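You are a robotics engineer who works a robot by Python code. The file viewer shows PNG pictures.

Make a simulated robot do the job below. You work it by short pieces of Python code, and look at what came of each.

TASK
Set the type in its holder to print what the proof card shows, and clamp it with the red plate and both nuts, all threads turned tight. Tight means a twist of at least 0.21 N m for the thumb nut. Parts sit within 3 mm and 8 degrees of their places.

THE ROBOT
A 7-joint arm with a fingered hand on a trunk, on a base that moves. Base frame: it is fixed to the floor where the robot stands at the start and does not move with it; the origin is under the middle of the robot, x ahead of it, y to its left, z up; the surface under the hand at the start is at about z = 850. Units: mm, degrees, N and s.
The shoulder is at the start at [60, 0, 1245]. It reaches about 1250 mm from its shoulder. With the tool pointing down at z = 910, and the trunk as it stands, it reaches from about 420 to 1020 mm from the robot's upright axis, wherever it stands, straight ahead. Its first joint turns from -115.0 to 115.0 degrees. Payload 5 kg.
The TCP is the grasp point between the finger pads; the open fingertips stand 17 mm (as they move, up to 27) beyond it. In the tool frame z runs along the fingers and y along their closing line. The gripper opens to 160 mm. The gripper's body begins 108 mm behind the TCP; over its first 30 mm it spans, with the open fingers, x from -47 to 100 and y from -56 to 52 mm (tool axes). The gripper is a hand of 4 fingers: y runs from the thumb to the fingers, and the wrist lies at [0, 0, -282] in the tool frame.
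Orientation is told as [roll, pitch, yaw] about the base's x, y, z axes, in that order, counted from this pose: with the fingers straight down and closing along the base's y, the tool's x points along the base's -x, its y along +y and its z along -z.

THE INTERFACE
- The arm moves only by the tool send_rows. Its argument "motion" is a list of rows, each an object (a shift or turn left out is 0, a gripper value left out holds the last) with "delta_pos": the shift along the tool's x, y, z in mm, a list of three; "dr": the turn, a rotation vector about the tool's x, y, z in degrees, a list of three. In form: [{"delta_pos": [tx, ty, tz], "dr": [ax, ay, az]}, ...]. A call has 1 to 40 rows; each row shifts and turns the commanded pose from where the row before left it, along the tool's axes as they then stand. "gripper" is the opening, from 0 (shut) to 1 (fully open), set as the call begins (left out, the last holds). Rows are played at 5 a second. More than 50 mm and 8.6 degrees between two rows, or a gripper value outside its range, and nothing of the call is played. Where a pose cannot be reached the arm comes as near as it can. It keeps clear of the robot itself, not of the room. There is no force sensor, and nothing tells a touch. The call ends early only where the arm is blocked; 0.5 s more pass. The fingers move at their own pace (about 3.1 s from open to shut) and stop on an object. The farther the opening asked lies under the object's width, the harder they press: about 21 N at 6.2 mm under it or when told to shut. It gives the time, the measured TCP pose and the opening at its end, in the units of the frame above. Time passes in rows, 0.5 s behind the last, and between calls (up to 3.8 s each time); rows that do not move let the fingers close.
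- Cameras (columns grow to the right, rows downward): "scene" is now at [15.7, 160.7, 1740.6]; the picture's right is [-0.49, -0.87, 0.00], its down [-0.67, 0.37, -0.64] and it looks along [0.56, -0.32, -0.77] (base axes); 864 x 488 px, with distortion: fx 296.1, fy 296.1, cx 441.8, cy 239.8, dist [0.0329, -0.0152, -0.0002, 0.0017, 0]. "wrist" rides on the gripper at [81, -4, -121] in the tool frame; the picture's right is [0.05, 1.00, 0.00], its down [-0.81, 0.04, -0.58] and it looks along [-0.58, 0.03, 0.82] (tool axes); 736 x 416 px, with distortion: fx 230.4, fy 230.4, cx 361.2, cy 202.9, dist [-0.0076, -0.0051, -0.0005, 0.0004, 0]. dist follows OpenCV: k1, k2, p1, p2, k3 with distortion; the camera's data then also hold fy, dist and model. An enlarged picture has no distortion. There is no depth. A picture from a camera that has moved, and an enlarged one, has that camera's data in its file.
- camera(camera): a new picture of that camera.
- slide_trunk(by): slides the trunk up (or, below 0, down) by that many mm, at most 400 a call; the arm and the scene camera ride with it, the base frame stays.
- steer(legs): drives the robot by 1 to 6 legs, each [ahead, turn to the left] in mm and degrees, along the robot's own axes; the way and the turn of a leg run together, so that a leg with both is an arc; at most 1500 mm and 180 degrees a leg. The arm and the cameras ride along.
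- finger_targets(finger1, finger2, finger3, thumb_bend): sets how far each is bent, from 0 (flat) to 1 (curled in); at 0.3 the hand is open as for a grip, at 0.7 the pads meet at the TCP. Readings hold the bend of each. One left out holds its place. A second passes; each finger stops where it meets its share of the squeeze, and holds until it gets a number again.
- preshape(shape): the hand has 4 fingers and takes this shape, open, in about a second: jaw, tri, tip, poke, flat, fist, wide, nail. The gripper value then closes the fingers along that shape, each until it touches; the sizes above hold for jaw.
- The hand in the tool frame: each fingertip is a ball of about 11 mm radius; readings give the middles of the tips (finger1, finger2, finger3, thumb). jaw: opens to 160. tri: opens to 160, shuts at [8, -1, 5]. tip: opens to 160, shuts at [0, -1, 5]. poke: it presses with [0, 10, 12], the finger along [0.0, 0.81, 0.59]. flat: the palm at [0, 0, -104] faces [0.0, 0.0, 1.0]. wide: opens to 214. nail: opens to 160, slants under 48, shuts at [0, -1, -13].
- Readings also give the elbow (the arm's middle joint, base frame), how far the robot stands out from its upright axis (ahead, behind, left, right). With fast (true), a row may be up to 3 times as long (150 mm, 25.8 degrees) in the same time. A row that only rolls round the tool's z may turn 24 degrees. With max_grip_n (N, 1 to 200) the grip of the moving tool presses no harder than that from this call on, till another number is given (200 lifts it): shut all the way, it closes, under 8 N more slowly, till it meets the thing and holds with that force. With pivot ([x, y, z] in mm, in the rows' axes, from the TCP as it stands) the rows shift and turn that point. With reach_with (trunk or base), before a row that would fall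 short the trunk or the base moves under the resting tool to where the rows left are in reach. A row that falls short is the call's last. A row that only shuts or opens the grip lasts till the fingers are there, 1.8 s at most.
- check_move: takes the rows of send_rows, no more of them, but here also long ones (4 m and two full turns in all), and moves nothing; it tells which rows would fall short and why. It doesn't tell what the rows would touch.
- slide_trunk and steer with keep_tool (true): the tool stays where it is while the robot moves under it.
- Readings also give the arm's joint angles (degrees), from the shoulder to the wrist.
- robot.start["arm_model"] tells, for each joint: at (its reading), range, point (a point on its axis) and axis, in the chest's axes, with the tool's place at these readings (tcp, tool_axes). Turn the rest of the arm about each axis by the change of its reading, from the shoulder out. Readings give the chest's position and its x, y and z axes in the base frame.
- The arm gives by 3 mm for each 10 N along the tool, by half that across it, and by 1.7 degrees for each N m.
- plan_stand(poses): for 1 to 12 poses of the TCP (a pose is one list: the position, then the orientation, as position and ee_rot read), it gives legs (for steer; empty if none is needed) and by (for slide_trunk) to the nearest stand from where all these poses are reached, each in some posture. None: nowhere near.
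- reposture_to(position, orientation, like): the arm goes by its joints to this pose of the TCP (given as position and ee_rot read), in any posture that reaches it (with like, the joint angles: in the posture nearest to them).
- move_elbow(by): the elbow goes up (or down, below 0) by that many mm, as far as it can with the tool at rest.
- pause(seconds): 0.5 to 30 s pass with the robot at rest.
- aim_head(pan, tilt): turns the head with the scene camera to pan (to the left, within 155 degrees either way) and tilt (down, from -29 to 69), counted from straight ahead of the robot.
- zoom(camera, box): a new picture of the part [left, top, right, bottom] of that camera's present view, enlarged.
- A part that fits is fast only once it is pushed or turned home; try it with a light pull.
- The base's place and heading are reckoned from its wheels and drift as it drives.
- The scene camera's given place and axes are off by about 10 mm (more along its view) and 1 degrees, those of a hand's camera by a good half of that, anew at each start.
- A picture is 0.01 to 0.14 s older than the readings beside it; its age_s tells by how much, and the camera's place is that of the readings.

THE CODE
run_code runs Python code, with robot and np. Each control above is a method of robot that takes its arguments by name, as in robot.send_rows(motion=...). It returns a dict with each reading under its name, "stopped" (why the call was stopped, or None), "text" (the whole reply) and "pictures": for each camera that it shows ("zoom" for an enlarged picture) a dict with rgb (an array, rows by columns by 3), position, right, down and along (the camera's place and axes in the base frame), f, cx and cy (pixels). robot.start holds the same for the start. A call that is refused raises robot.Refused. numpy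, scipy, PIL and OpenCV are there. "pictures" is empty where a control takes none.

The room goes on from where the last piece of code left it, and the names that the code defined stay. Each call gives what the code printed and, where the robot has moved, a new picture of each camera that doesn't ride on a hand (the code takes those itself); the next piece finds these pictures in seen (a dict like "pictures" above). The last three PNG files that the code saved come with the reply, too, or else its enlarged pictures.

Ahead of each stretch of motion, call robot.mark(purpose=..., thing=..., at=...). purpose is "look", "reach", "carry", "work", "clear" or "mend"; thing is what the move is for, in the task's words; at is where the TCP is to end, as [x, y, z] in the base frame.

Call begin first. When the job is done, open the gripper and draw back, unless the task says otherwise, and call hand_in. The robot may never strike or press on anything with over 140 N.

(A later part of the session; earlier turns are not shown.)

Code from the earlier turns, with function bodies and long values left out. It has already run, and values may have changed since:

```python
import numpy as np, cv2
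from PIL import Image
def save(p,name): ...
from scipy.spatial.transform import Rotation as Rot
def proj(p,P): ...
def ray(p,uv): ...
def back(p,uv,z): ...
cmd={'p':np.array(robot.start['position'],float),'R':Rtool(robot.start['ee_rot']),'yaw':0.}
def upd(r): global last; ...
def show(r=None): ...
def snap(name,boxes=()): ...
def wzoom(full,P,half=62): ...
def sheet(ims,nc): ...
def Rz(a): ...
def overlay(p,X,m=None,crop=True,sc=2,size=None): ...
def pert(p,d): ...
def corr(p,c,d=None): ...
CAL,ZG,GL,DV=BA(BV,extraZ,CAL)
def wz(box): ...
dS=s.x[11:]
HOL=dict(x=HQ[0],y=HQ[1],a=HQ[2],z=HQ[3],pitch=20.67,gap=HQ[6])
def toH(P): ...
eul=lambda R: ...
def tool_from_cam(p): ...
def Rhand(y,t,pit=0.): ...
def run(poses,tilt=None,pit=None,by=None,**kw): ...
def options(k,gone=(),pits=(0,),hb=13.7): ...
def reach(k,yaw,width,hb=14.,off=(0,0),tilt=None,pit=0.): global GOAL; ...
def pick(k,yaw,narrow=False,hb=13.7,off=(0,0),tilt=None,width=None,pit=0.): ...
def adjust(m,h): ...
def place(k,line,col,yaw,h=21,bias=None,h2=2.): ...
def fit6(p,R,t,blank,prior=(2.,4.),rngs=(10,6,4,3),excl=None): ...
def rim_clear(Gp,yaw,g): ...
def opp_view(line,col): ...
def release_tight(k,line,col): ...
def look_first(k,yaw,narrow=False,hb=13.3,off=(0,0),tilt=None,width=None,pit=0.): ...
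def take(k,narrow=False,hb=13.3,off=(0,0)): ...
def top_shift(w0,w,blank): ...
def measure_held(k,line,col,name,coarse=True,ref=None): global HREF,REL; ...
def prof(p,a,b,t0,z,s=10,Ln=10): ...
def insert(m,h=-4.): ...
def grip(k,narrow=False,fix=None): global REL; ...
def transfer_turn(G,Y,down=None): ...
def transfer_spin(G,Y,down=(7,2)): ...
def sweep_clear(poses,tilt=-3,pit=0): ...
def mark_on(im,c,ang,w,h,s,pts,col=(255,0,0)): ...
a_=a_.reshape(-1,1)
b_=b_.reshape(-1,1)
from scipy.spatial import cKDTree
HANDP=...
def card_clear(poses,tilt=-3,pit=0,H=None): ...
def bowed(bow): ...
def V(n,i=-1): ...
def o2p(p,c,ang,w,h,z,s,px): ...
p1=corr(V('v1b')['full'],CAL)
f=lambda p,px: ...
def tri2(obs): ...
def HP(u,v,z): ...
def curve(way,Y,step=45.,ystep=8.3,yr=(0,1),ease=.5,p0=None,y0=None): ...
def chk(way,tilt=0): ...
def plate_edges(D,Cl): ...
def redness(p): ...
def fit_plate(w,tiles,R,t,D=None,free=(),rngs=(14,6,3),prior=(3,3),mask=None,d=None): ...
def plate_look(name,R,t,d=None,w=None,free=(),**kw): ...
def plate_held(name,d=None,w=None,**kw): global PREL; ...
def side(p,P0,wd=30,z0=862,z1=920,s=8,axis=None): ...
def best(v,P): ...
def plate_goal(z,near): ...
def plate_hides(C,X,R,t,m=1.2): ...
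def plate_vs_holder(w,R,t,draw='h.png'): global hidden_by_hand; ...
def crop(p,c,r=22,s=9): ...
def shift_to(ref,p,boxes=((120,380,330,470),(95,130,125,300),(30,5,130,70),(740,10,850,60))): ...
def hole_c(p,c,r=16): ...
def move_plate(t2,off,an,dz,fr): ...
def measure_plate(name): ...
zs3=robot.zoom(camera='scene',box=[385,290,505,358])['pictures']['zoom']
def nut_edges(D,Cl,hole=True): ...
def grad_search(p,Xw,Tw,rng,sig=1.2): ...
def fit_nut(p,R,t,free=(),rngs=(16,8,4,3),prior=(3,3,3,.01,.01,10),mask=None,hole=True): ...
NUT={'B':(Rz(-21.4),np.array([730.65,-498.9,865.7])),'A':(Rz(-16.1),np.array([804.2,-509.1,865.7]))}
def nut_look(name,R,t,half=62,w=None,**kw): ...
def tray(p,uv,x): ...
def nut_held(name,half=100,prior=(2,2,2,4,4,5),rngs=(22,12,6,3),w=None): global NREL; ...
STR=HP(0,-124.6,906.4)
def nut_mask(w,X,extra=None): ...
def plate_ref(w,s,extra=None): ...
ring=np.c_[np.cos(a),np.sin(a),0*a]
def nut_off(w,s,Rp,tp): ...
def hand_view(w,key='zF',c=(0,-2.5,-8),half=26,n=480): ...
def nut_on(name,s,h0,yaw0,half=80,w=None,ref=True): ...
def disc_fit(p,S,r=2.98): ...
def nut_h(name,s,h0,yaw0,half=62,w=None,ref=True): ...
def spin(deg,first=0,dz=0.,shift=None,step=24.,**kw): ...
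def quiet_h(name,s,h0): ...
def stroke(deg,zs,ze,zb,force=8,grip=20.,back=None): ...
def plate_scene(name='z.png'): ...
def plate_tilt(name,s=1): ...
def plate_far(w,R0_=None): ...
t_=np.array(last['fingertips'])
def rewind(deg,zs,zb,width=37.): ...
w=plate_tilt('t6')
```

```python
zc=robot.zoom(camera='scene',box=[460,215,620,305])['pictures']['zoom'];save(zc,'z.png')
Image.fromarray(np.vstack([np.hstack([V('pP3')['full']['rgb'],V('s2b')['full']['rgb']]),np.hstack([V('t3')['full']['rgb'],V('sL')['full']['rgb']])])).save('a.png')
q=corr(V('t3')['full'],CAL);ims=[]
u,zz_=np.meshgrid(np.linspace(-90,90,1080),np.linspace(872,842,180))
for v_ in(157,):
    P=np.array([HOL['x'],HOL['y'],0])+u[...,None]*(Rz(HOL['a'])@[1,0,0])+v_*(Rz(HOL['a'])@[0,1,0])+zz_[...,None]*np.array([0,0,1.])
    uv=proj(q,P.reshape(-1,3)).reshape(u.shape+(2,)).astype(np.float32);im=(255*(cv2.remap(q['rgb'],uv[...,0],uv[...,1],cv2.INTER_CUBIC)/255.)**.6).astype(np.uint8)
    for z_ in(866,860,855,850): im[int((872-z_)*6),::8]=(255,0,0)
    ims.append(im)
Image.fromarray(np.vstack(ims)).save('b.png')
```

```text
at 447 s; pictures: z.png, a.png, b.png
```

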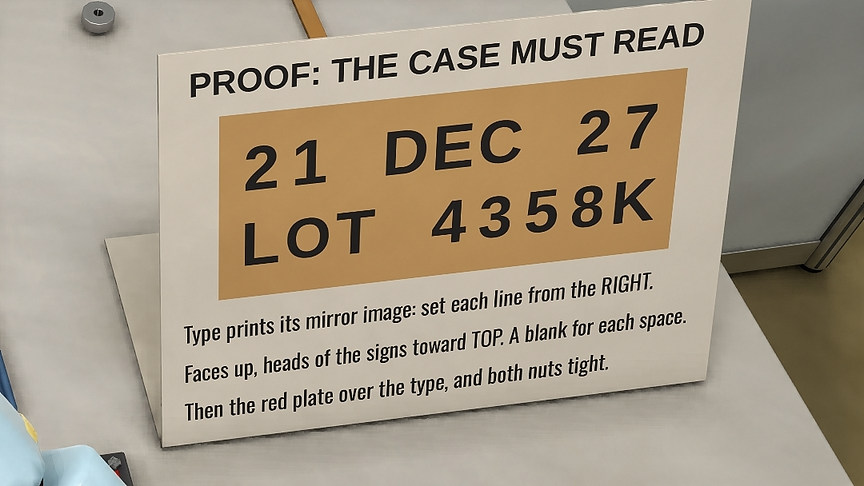

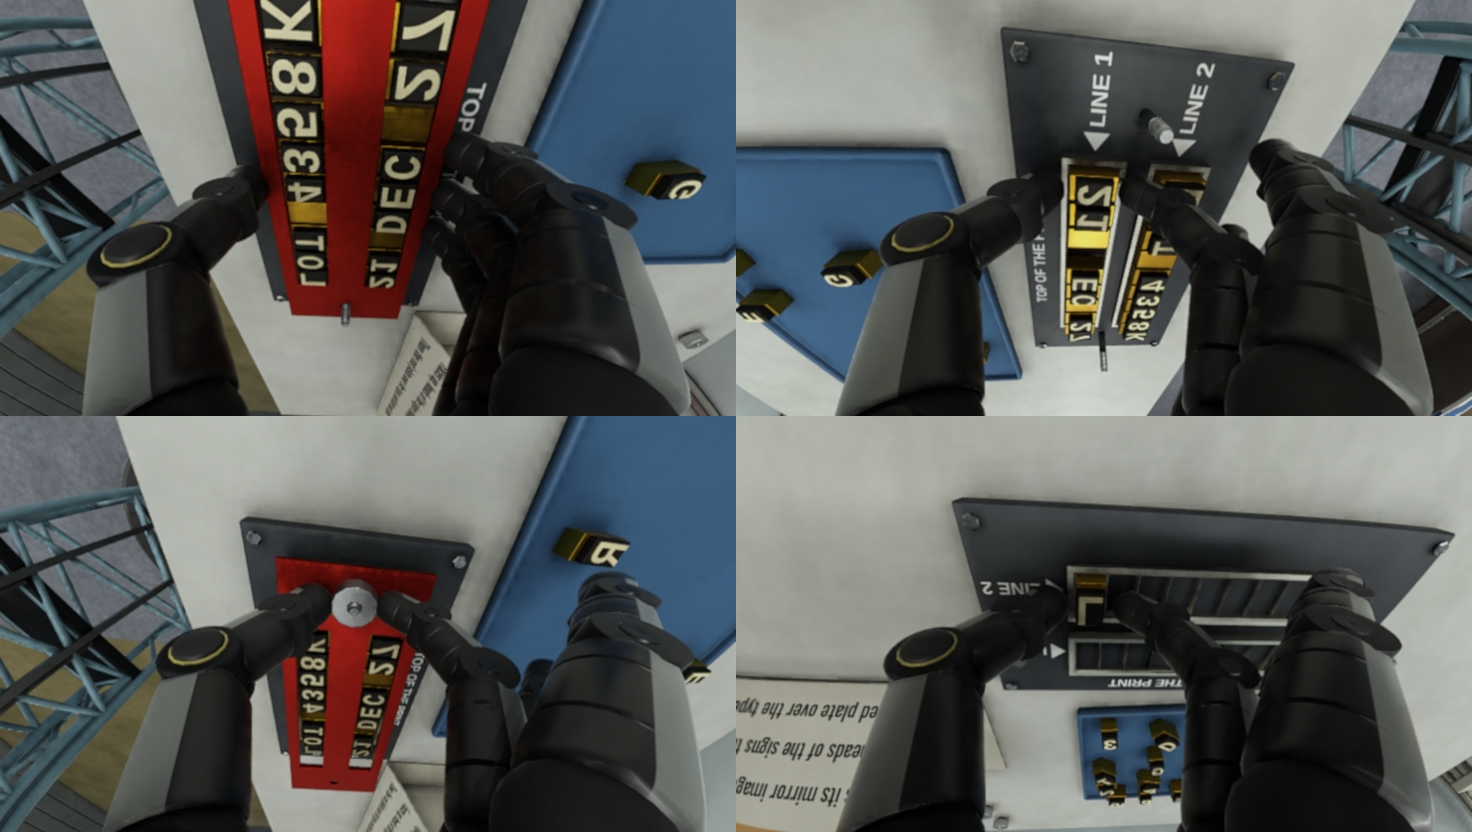

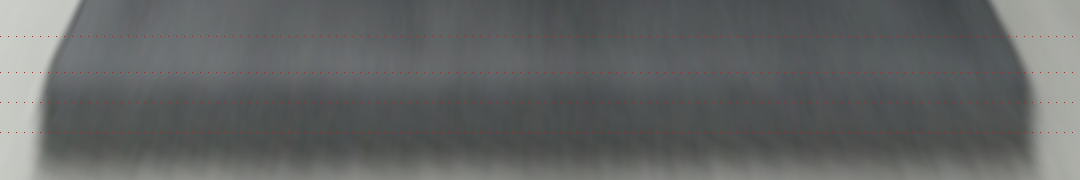

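```python
a=pert(zc,dS);b=corr(V('pP3')['full'],CAL);c=corr(V('t3')['full'],CAL);d_=corr(V('sL')['full'],CAL)
X,e=tri2([(a,[163,447]),(b,[413,311]),(c,[388,762-416])]);print('card BL',X,toH(X),e)
X,e=tri2([(a,[105,239]),(d_,[1003-736,768-416]),(corr(V('hP')['full'],CAL),[229,260]),(p1,[185,135])]);print('foot rear left',X,toH(X),e)
# left edge of the card: plane from the scene, point rays from the hand camera
n=np.cross(ray(a,[[163,447]])[0],ray(a,[[158,56]])[0])
for nm,p,uv in(('t3',c,[408,822-416]),('sL',d_,[893-736,815-416])):
    r_=ray(p,[uv])[0];X=p['position']+r_*((a['position']-p['position'])@n)/(r_@n);print(nm,X,toH(X))
print('bottom right',toH(back(a,[[706,380]],852)))
w=V('pP3');Image.fromarray(np.hstack([crop(w['full'],(693,340),22,9),crop(zc,(98,20),22,9),crop(V('sL')['full'],(262,400),22,9),crop(V('h5')['full'],(435,314),22,9)])).save('a.png')
Image.fromarray(np.hstack([crop(V('t3')['full'],(395,370),50,5),crop(V('sL')['full'],(170,360),50,5),crop(V('pP3')['full'],(420,360),50,5)])).save('b.png')
```

```text
card BL [ 419.91 -310.42  853.4 ] [[  83.75 -191.47  -20.13]] [1.6, 1.8, 0.7]
foot rear left [ 591.84 -396.64  841.5 ] [[ 275.   -211.86  -32.03]] [21.1, 10.7, 29.4, 8.0]
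t3 [ 439.94 -311.33  930.82] [[ 102.82 -185.29   57.29]]
sL [ 357.67 -246.72  976.45] [[   3.12 -153.66  102.92]]
bottom right [[  79.28 -614.31  -21.53]]
at 447 s; pictures: a.png, b.png
```

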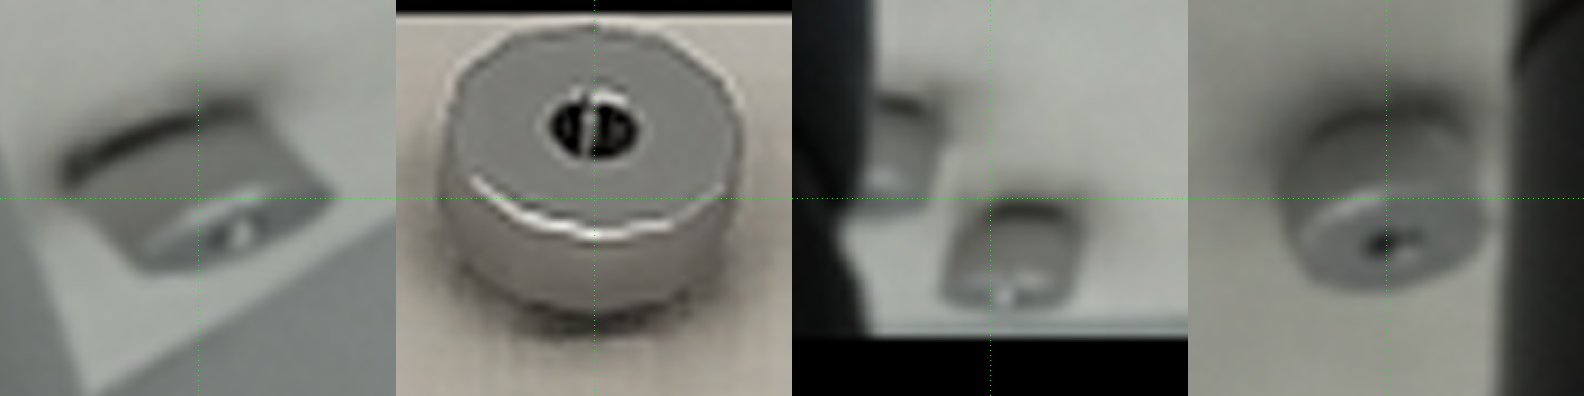

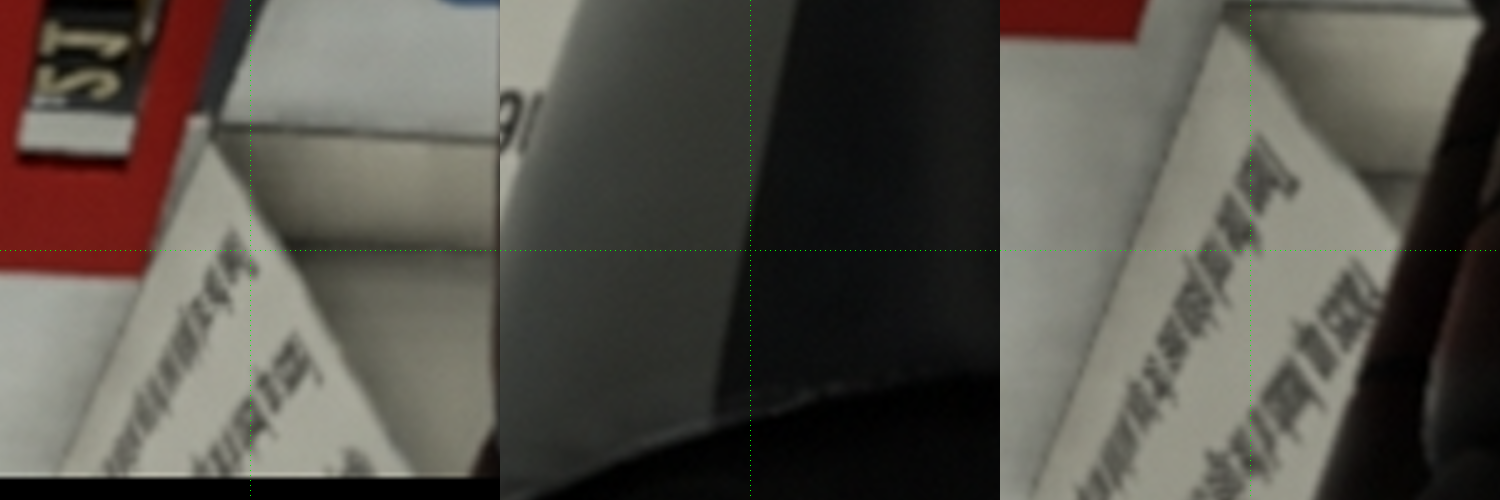

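```python
ev=Rz(HOL['a'])@[0,1,0]
def onv(p,uv,v):
    r_=ray(p,[uv])[0];return p['position']+r_*((HP(0,v,0)-p['position'])@ev)/(r_@ev)
TL=onv(a,[158,56],-191.5);print('TL',toH(TL),TL,'t3',toH(onv(c,[429,415],-191.5)),'pP3',toH(onv(b,[450,358],-191.5)))
BL=HP(83.8,-191.5,853.4);CARD=np.array([BL,BL-ev*423,TL-ev*423,TL]);CP=(CARD[0]*(1-a_)+CARD[1]*a_)*(1-b_)+(CARD[3]*(1-a_)+CARD[2]*a_)*b_
e_=np.linspace(0,1,150)[:,None];CP=np.r_[CP,BL+(TL-BL)*e_];CT=cKDTree(CP)
HO=[([s*30,y_,z_],12) for s in(-1,1) for y_,z_ in((95,5),(107,0),(116,-7),(125,-14.5),(118,-30),(105,-50),(85,-75))]+HANDP[8:]
for Y in range(-20,-230,-10): print(Y,card_clear([(STR+[0,0,0],Y)],0,0,HO)[:2],card_clear([(STR+[0,0,0],Y)],0,0,[h for h in HO if h[0][1]<110 and h[0][2]>-10])[0])
```

```text
TL [[ 231.68 -191.5   243.5 ]] [ 558.42 -362.37 1117.03] t3 [[ 131.77 -191.5    64.69]] pP3 [[ 113.01 -191.5    29.67]]
-20 (111.1, [0, -50, -60]) 165.1
-30 (118.7, [0, -50, -60]) 153.8
-40 (120.4, [0, 0, -140]) 141.0
-50 (120.4, [0, 0, -140]) 126.9
-60 (111.5, [-30, 95, 5]) 111.5
-70 (95.2, [-30, 95, 5]) 95.2
-80 (78.1, [-30, 95, 5]) 78.1
-90 (60.8, [-30, 95, 5]) 60.8
-100 (43.8, [-30, 95, 5]) 43.8
-110 (26.0, [-30, 116, -7]) 26.3
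-120 (5.0, [-30, 125, -14.5]) 10.7
-130 (0.4, [-30, 125, -14.5]) 8.0
-140 (12.1, [-30, 125, -14.5]) 18.9
-150 (-0.1, [30, 125, -14.5]) 12.4
-160 (3.5, [30, 125, -14.5]) 7.2
-170 (16.3, [30, 125, -14.5]) 17.3
-180 (29.8, [30, 107, 0]) 29.8
-190 (43.7, [30, 95, 5]) 43.7
-200 (57.6, [30, 95, 5]) 57.6
-210 (68.5, [81, 0, -121]) 72.4
-220 (64.9, [81, 0, -121]) 87.5
at 447 s; pictures: none, as the robot has not moved
```

```python
Y=13.9;G=np.r_[NUT['A'][1][:2],893.]-Rhand(Y,0)@[0,-1,0]+[-2.4,2.5,-1.5]
p0=cmd['p'].copy();ps0=[(p0,cmd['yaw']),(p0+[0,0,8],cmd['yaw']),(p0+[0,0,24],cmd['yaw']-4)]
ps=curve([HP(40,115,945),HP(280,20,958),HP(470,-150,945),G+[0,0,16],G],Y,step=48,ease=.5,p0=ps0[-1][0],y0=ps0[-1][1],yr=(0,.88))
print(len(ps),card_clear(ps,0,0,HO));assert card_clear(ps,0,0,HO)[0]>30
robot.mark(purpose="clear",thing="nut",at=ps0[-1][0].tolist())
run(ps0+ps[:1],gripper=39/160)
robot.mark(purpose="reach",thing="nut",at=(G-[0,0,25]).tolist())
run(ps[1:]);show();print(last['fingertips'])
w,R,t,Rt,pt=nut_look('hA',*NUT['A'],half=90,prior=(3,3,.7,.01,.01,5));z=plate_scene()
```

```text
23 (97.3, [81, 0, -150], array([ 676., -302., 1107.]), 62)
t 454.0 pos [803.3, -508.9, 897.0] rot [-0.2, 0.1, 14.1] w 39.7 stopped None | cmd [ 801.56 -505.63  891.5 ] 13.9
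[[29.8, 124.2, -14.3], [-0.3, 30.3, 5.7], [-29.7, 124.4, -14.6], [0.2, -32.5, 4.1]]
hA nut [ 804.16 -507.27  865.07] [  0.    -0.   -16.51] (92, np.float64(0.32)) | in tool [-1.66 -0.23 30.07] tool [ 802.58 -507.23  895.14]
at 454 s; pictures: scene, g.png, z.png
```

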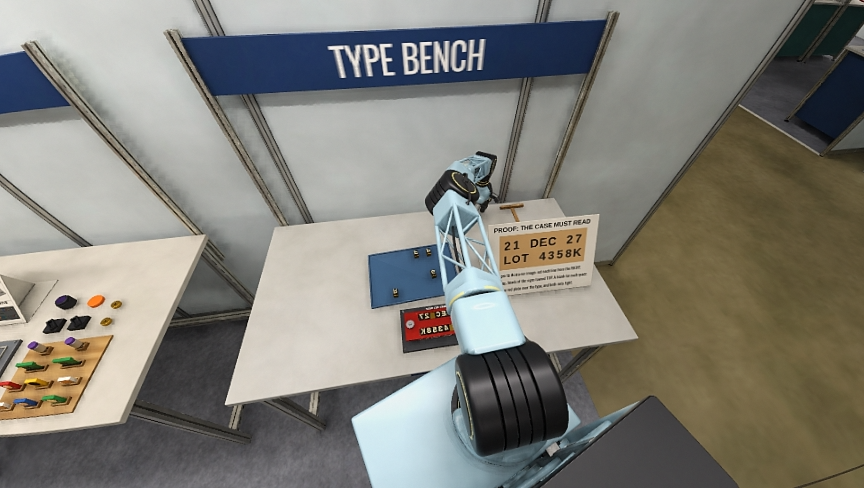

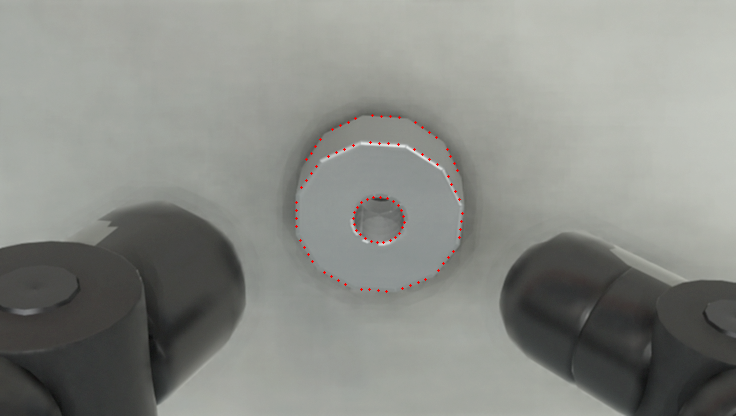

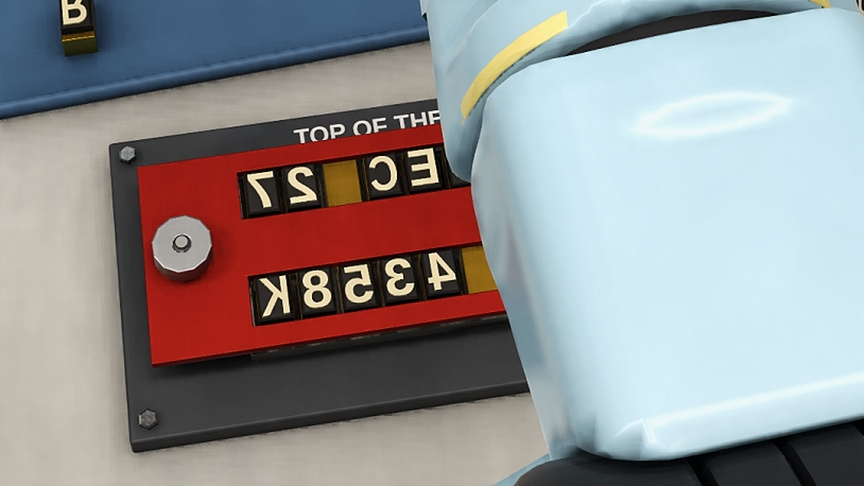

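```python
loc=Rt.T@(t-pt);G=cmd['p']+Rt@[loc[0],loc[1]+.6,0]-[0,0,loc[2]-1.9];Y=cmd['yaw']-.5
run([(G+[0,0,h],Y) for h in(20,11,5,1.5,0)]);show();print(last['fingertips'])
w,R,t,Rt,pt=nut_look('gA',R,t,half=90,prior=(3,3,1.5,.01,.01,5));a0=w['im'];loc=Rt.T@(t-pt)
assert abs(loc[0])<2 and abs(loc[1]+.6)<2.8
run([(cmd['p'],Y)],gripper=20/160,max_grip_n=8);show();print(last['fingertips'])
w,R,t,Rt,pt=nut_look('cA',R,t,half=90,prior=(3,3,.7,.01,.01,5));Image.fromarray(np.hstack([a0,w['im']])).save('g.png');NREL=(Rt.T@R,Rt.T@(t-pt))
```

```text
t 455.3 pos [805.0, -506.2, 869.2] rot [-0.3, 0.1, 13.6] w 40.0 stopped None | cmd [ 803.08 -504.87  863.32] 13.4
[[29.8, 124.2, -14.3], [-0.3, 30.3, 5.7], [-29.7, 124.4, -14.6], [0.2, -32.5, 4.1]]
gA nut [ 803.87 -508.51  867.16] [  0.    -0.   -16.27] (92, np.float64(0.39)) | in tool [ 0.65 -2.46  1.83] tool [ 803.92 -505.96  868.98]
t 456.1 pos [806.0, -506.0, 868.9] rot [-0.3, 0.1, 13.6] w 28.2 stopped None | cmd [ 803.08 -504.87  863.32] 13.4
[[29.8, 124.2, -14.3], [0.4, 23.8, 6.8], [-29.7, 124.4, -14.6], [0.4, -26.5, 3.6]]
cA nut [ 803.58 -507.68  867.23] [  0.    -0.   -16.04] (92, np.float64(0.45)) | in tool [ 0.34 -0.93  2.18] tool [ 803.69 -506.68  869.41]
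at 456 s; pictures: scene, g.png
```

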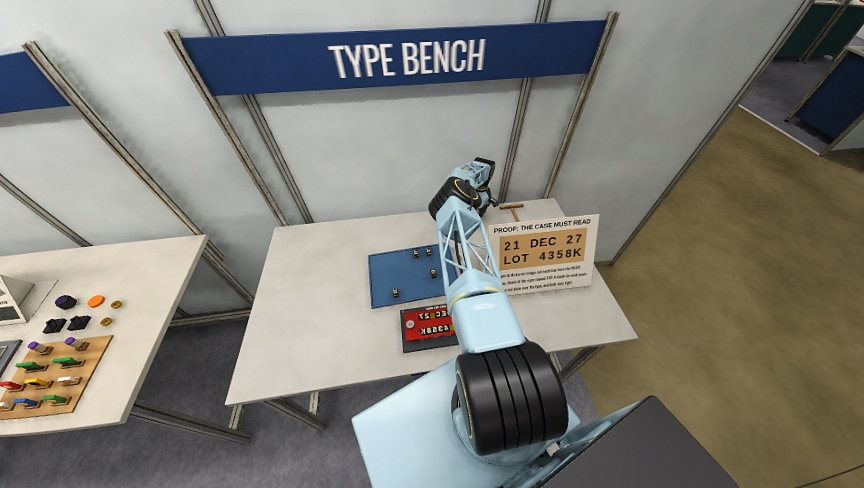

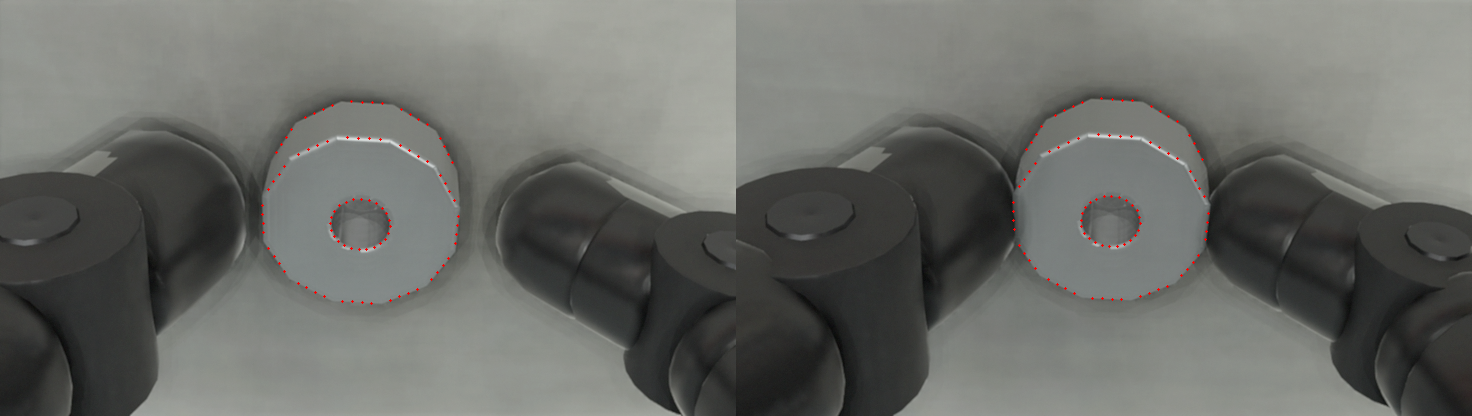

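```python
robot.mark(purpose="carry",thing="nut",at=HP(0,-124.6,911).tolist())
G=cmd['p'].copy();run([(G+[0,0,h],cmd['yaw']) for h in(0,0,4,10,17)]);show()
w,R,t,Rt,pt=nut_held('lA',half=90,prior=(2,2,.6,3,3,5));Image.fromarray(np.hstack([hand_view(V(n),c=(0,-1,5),half=24) for n in('cA','lA')])).save('a.png')
```

```text
t 457.6 pos [807.3, -505.9, 883.5] rot [-0.3, 0.3, 13.7] w 26.4 stopped None | cmd [ 803.08 -504.87  880.32] 13.4
lA nut [ 805.17 -506.03  879.44] [ -1.71   1.67 -16.03] (80, np.float64(0.39)) | in tool [-0.38 -0.85  3.9 ] tool [ 804.6  -505.27  883.34]
   slip [-0.72  0.07  1.73] [0.75 2.24 0.08] [[30.1, 103.2, 0.9], [0.7, 23.1, 6.5], [-29.8, 110.1, -2.9], [0.4, -26.4, 4.2]]
at 458 s; pictures: scene, g.png, a.png
```

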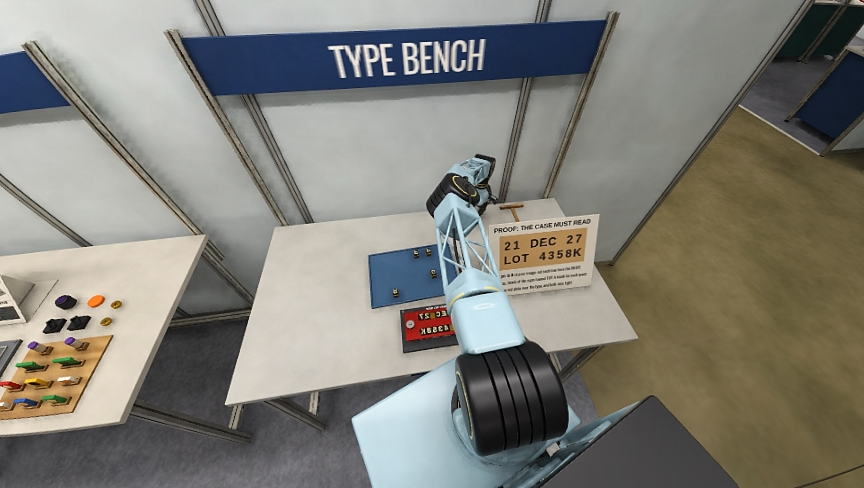

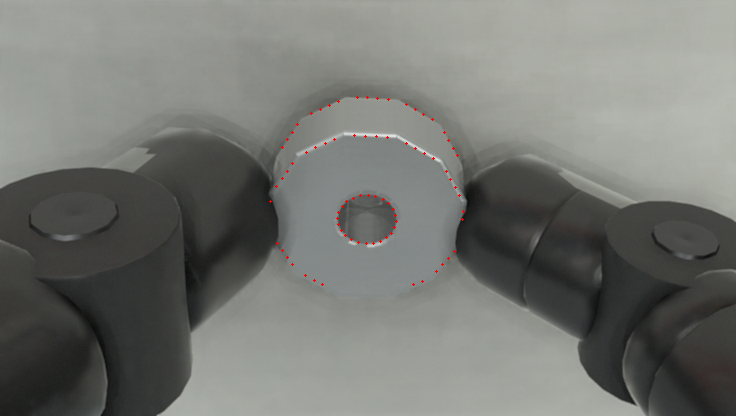

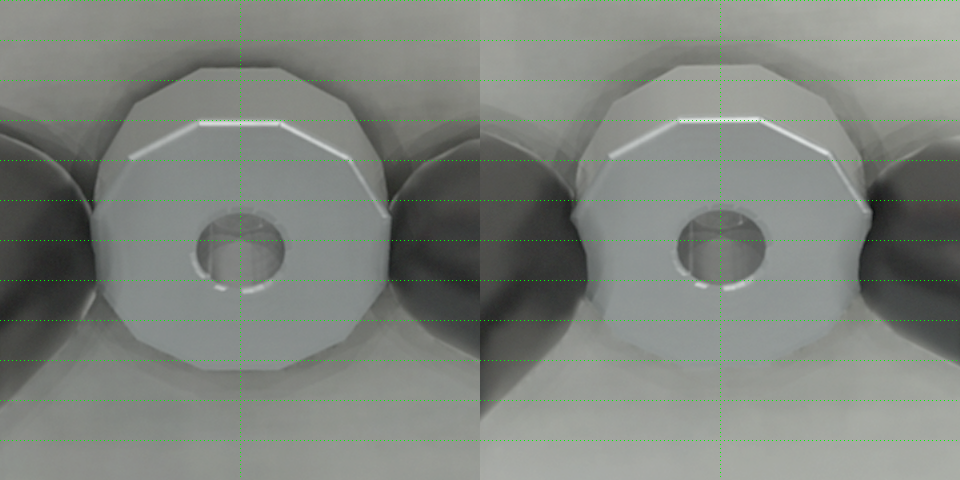

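```python
v=V('cA');NREL=(tool_from_cam(corr(v['full'],CAL))[0].T@Rz(-16.04),np.array([.35,-.9,2.6]))
Y=130.;Rg=Rhand(Y,0);G=STR+[0,0,47.5]-Rg@NREL[1]+[-2.4,2.8,-1.]
p0=cmd['p']+[0,0,9];ps=[(p0,cmd['yaw'])]+curve([p0+[0,0,18],HP(480,-160,945),HP(330,-20,965),HP(130,-50,968),G+[0,0,3],G],Y,step=42,ease=.6,p0=p0,yr=(.15,.95))
print(len(ps),card_clear(ps,0,0,HO));assert card_clear(ps,0,0,HO)[0]>30
run(ps);show();print(last["joints allow a turn about the tool's z of"],last['joint angles'],last['fingertips'])
w=snap('pA');fc=corr(w['full'],CAL);w['zF']=wz([268,128,448,230])
def plate_free(w,s,tilt0=1.3):
    fc=corr(w['full'],CAL);R=Rz(HOL['a']+90)@Rot.from_euler('y',tilt0,degrees=True).as_matrix();t=HP(0,91,887.95)-R[:,0]*91;w['pt']=[]
    for x,y,hw in((128,0,115),(88,0,115),(45,0,130),(-20,0,110),(125,45,62),(125,-45,62)):
        P=t+R@[s*x,y,0];uv=proj(fc,P)[0]
        if (P-fc['position'])@fc['along']>30 and -20<uv[0]<756 and -20<uv[1]<436: w['pt'].append(wzoom(fc,P,hw))
    R,t,DD,e,ims=fit_plate(w,w['pt'],R,t,rngs=(25,12,6,3),prior=(2,2),mask=lambda X:nut_mask(w,X));Image.fromarray(sheet(ims[:4],2)).save('a.png')
    print('plate angles',eul(Rz(-HOL['a']-90)@R),e,'holes',toH(t+np.outer([1,-1],R[:,0]*124.6)).round(1).tolist());return R,t
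Rp,tp=plate_free(w,-1)
zs_=wzoom(fc,STR-[0,0,4],30);q=corr(zs_,CAL);Hc=tp+Rp@[-124.6,0,0];S0=np.r_[Hc[:2],906.3+(tp+Rp@[91,0,0])[2]-887.95]
Image.fromarray(np.hstack([overlay(q,np.r_[S0+ring*3.,Hc+ring*4.65,[S0]],sc=1),hand_view(w,c=(0,-1,5),half=24,n=416)])).save('b.png');print(toH(S0))
```

```text
28 (44.7, [81, 0, -121], array([ 558., -278., 1089.]), 87)
t 463.8 pos [363.7, -216.1, 959.6] rot [0.2, 0.2, 129.8] w 27.1 stopped None | cmd [ 361.64 -215.92  955.5 ] 130.0
[360.0, -10.0] [-4.3, 59.7, -40.3, 141.0, -70.6, -36.0, -172.3] [[30.1, 103.2, 0.9], [0.7, 23.1, 6.5], [-30.1, 107.9, -2.0], [0.0, -24.6, 4.0]]
plate angles [-0.33  0.12 -0.39] (427, np.float64(0.49)) holes [[-1.4, 124.4, 17.6], [-3.1, -124.8, 18.1]]
[[  -3.08 -124.82   36.05]]
at 464 s; pictures: scene, a.png, b.png
```

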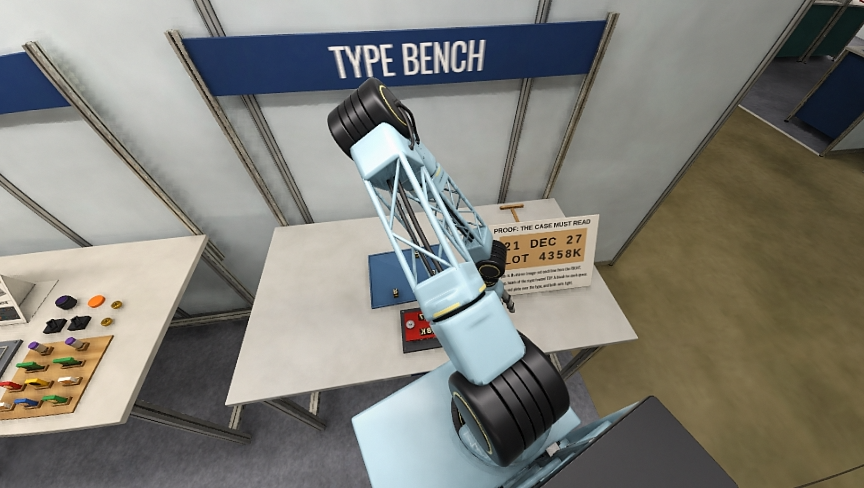

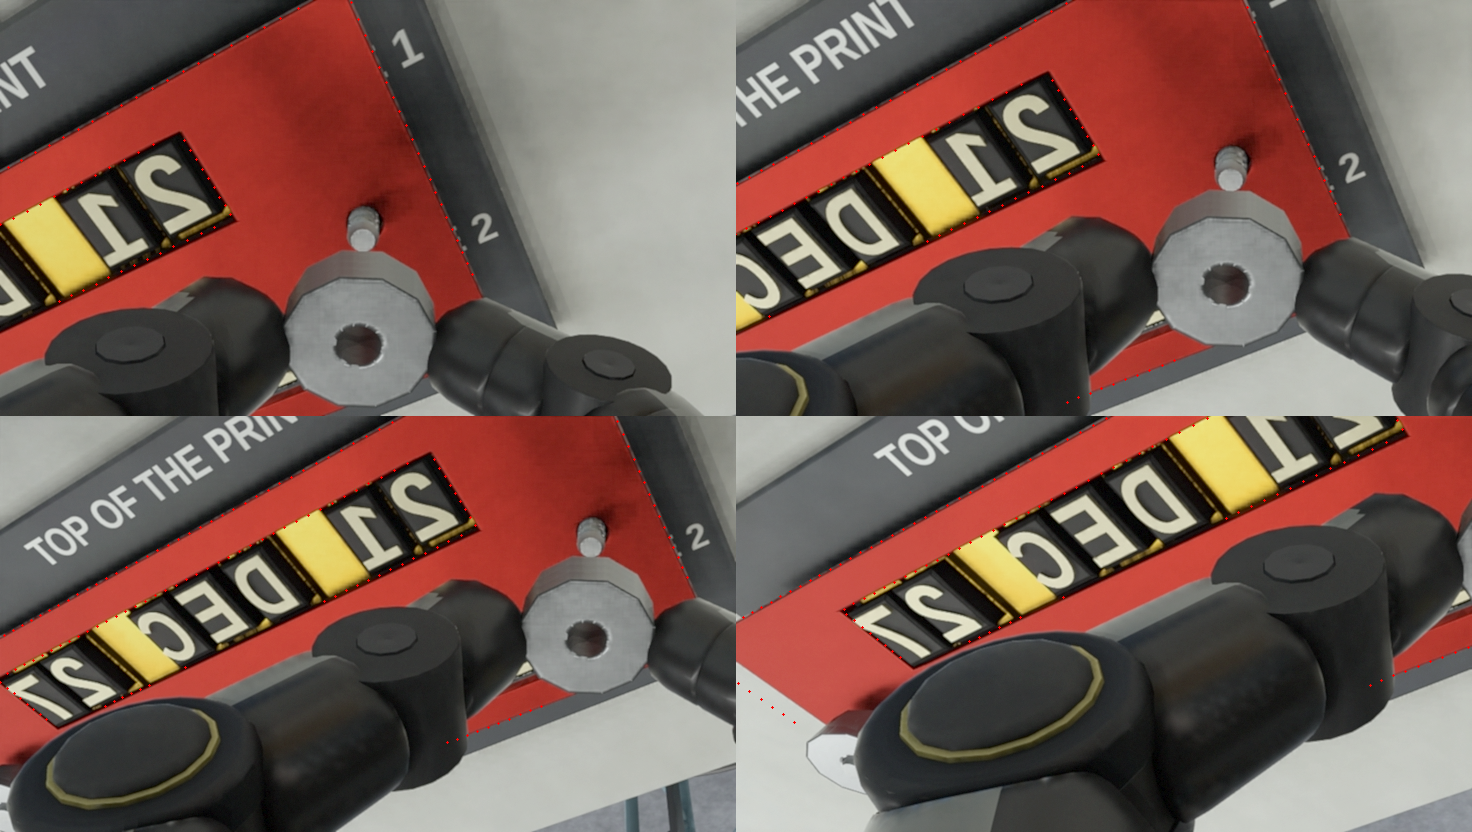

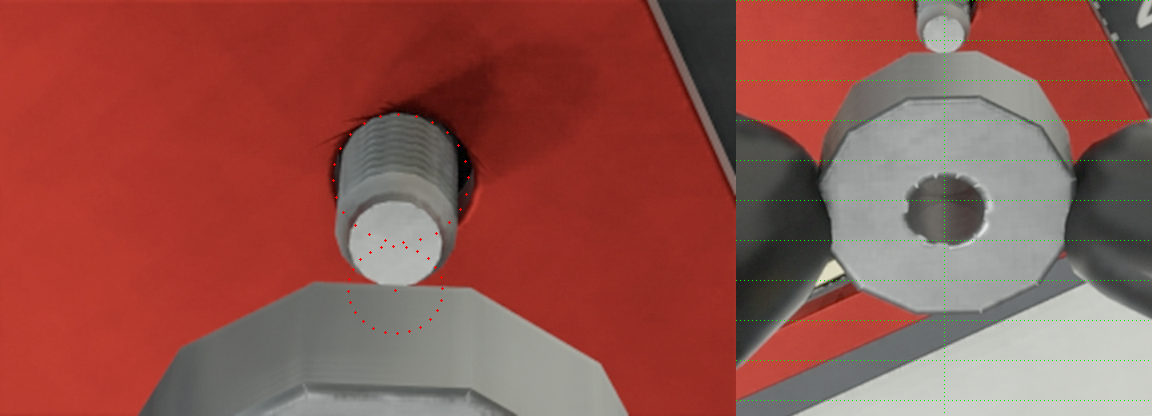

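```python
zA=wzoom(fc,HP(28,-80,888),40);zB=wzoom(fc,HP(28,-30,888),45);zC=wzoom(fc,HP(28,70,888),50);zD=wzoom(fc,HP(0,124,895),40)
g=lambda z:(255*(z['rgb']/255.)**.6).astype(np.uint8)
Image.fromarray(sheet([g(z) for z in(zA,zB,zC,zD)],2)).save('a.png');save(w['full'],'b.png');z=plate_scene()
```

```text
at 464 s; pictures: a.png, b.png, z.png
```

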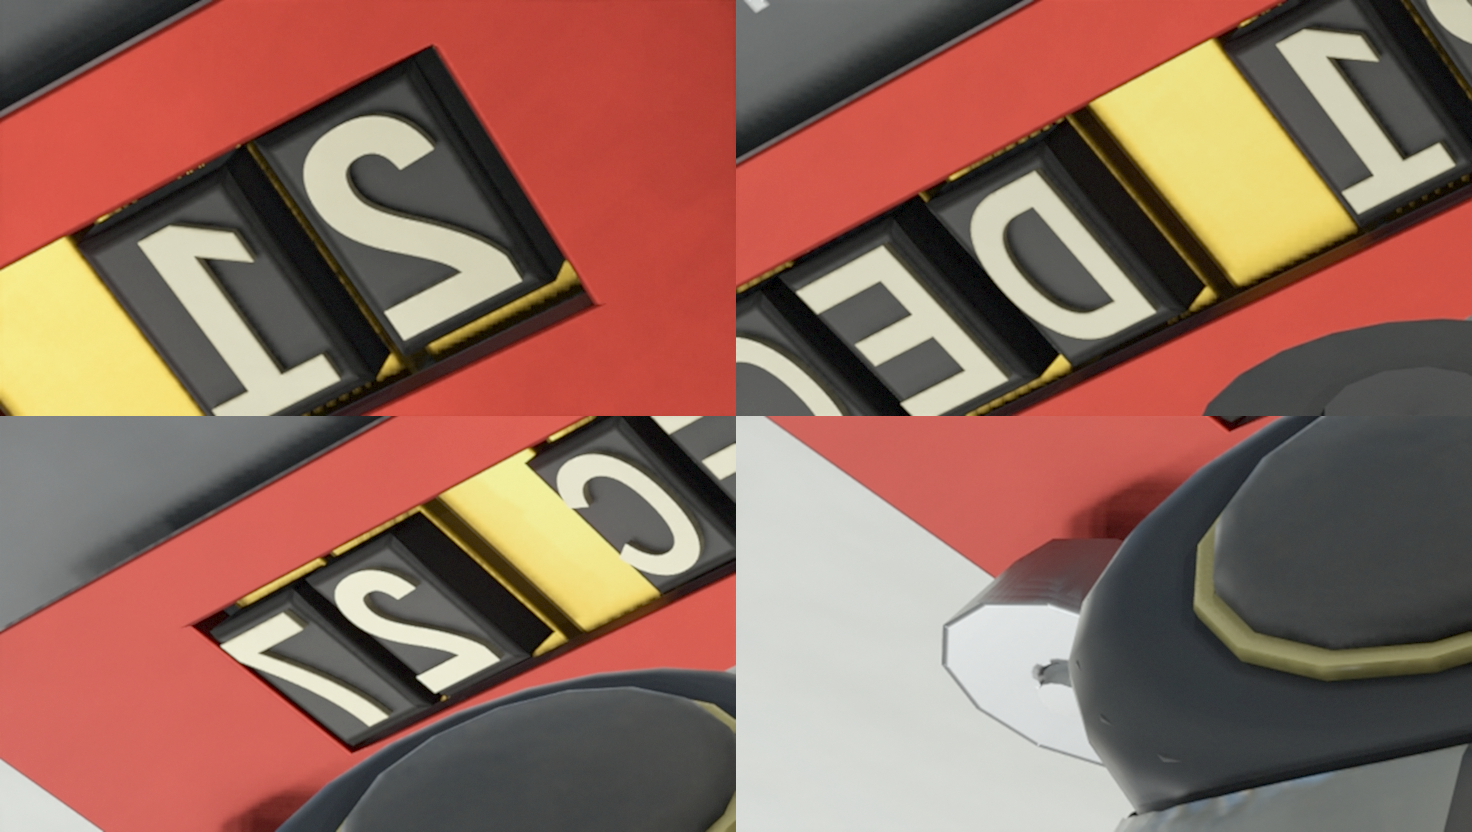

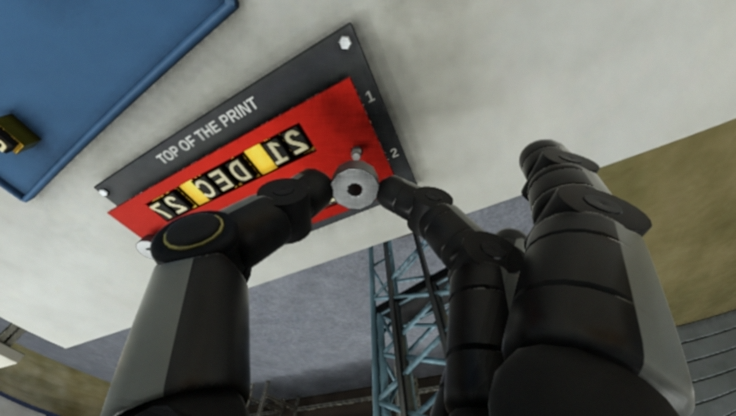

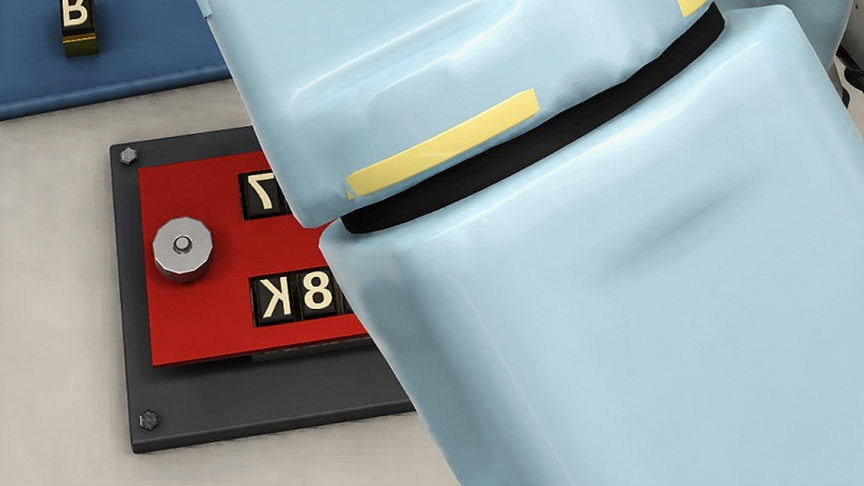

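```python
def crop2(p,box,s=4):
    l,t_,r,b=box;return (255*(cv2.resize(p['rgb'][t_:b,l:r],None,fx=s,fy=s,interpolation=cv2.INTER_CUBIC)/255.)**.7).astype(np.uint8)
print(shift_to(zs3,z,boxes=((120,380,330,470),(95,130,135,300))),'K',shift_to(zs3,z,boxes=((256,280,296,318),(298,272,334,312),(244,172,272,210))),'plate corner',shift_to(zs3,z,boxes=((140,345,175,372),(130,158,160,185))))
Image.fromarray(np.hstack([crop2(p,(130,150,320,380)) for p in(zs3,z)])).save('z.png')
_pe=plate_edges
def plate_edges(D,Cl):
    X,N=_pe(D,Cl);keep=(abs(X[:,0])>D[0]-.01)|(abs(X[:,1])>D[1]-.01)|(X[:,2]==0);return X[keep],N[keep]
w['pt']=[wzoom(fc,HP(u_,v_,891),hw) for u_,v_,hw in((30,-125,80),(40,-40,90),(40,60,80),(30,130,55),(-45,-120,60))]
for t0 in(0,1,2.5):
    R=Rz(HOL['a']+90)@Rot.from_euler('y',t0,degrees=True).as_matrix();t=HP(0,91,887.95)-R[:,0]*91
    R,t,DD,e,ims=fit_plate(w,w['pt'],R,t,rngs=(30,20,12,6,3),prior=(3,3),mask=lambda X:nut_mask(w,X))
    print(t0,eul(Rz(-HOL['a']-90)@R),e,toH(t+np.outer([1,-1],R[:,0]*124.6)).round(1).tolist())
Image.fromarray(sheet(ims,2)).save('a.png')
```

```text
[[0.66 1.77]
 [0.87 2.24]] K [[0.08 1.28]
 [0.44 2.14]
 [0.63 2.32]] plate corner [[0.91 1.09]
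 [1.58 2.3 ]]
0 [ 0.42  1.18 -0.23] (228, np.float64(0.35)) [[-2.0, 124.3, 13.3], [-3.0, -124.8, 18.4]]
1 [ 0.39  1.19 -0.23] (229, np.float64(0.36)) [[-2.0, 124.3, 13.3], [-3.0, -124.8, 18.4]]
2.5 [ 0.4   1.19 -0.23] (229, np.float64(0.36)) [[-2.0, 124.4, 13.3], [-3.0, -124.8, 18.4]]
at 464 s; pictures: z.png, a.png
```

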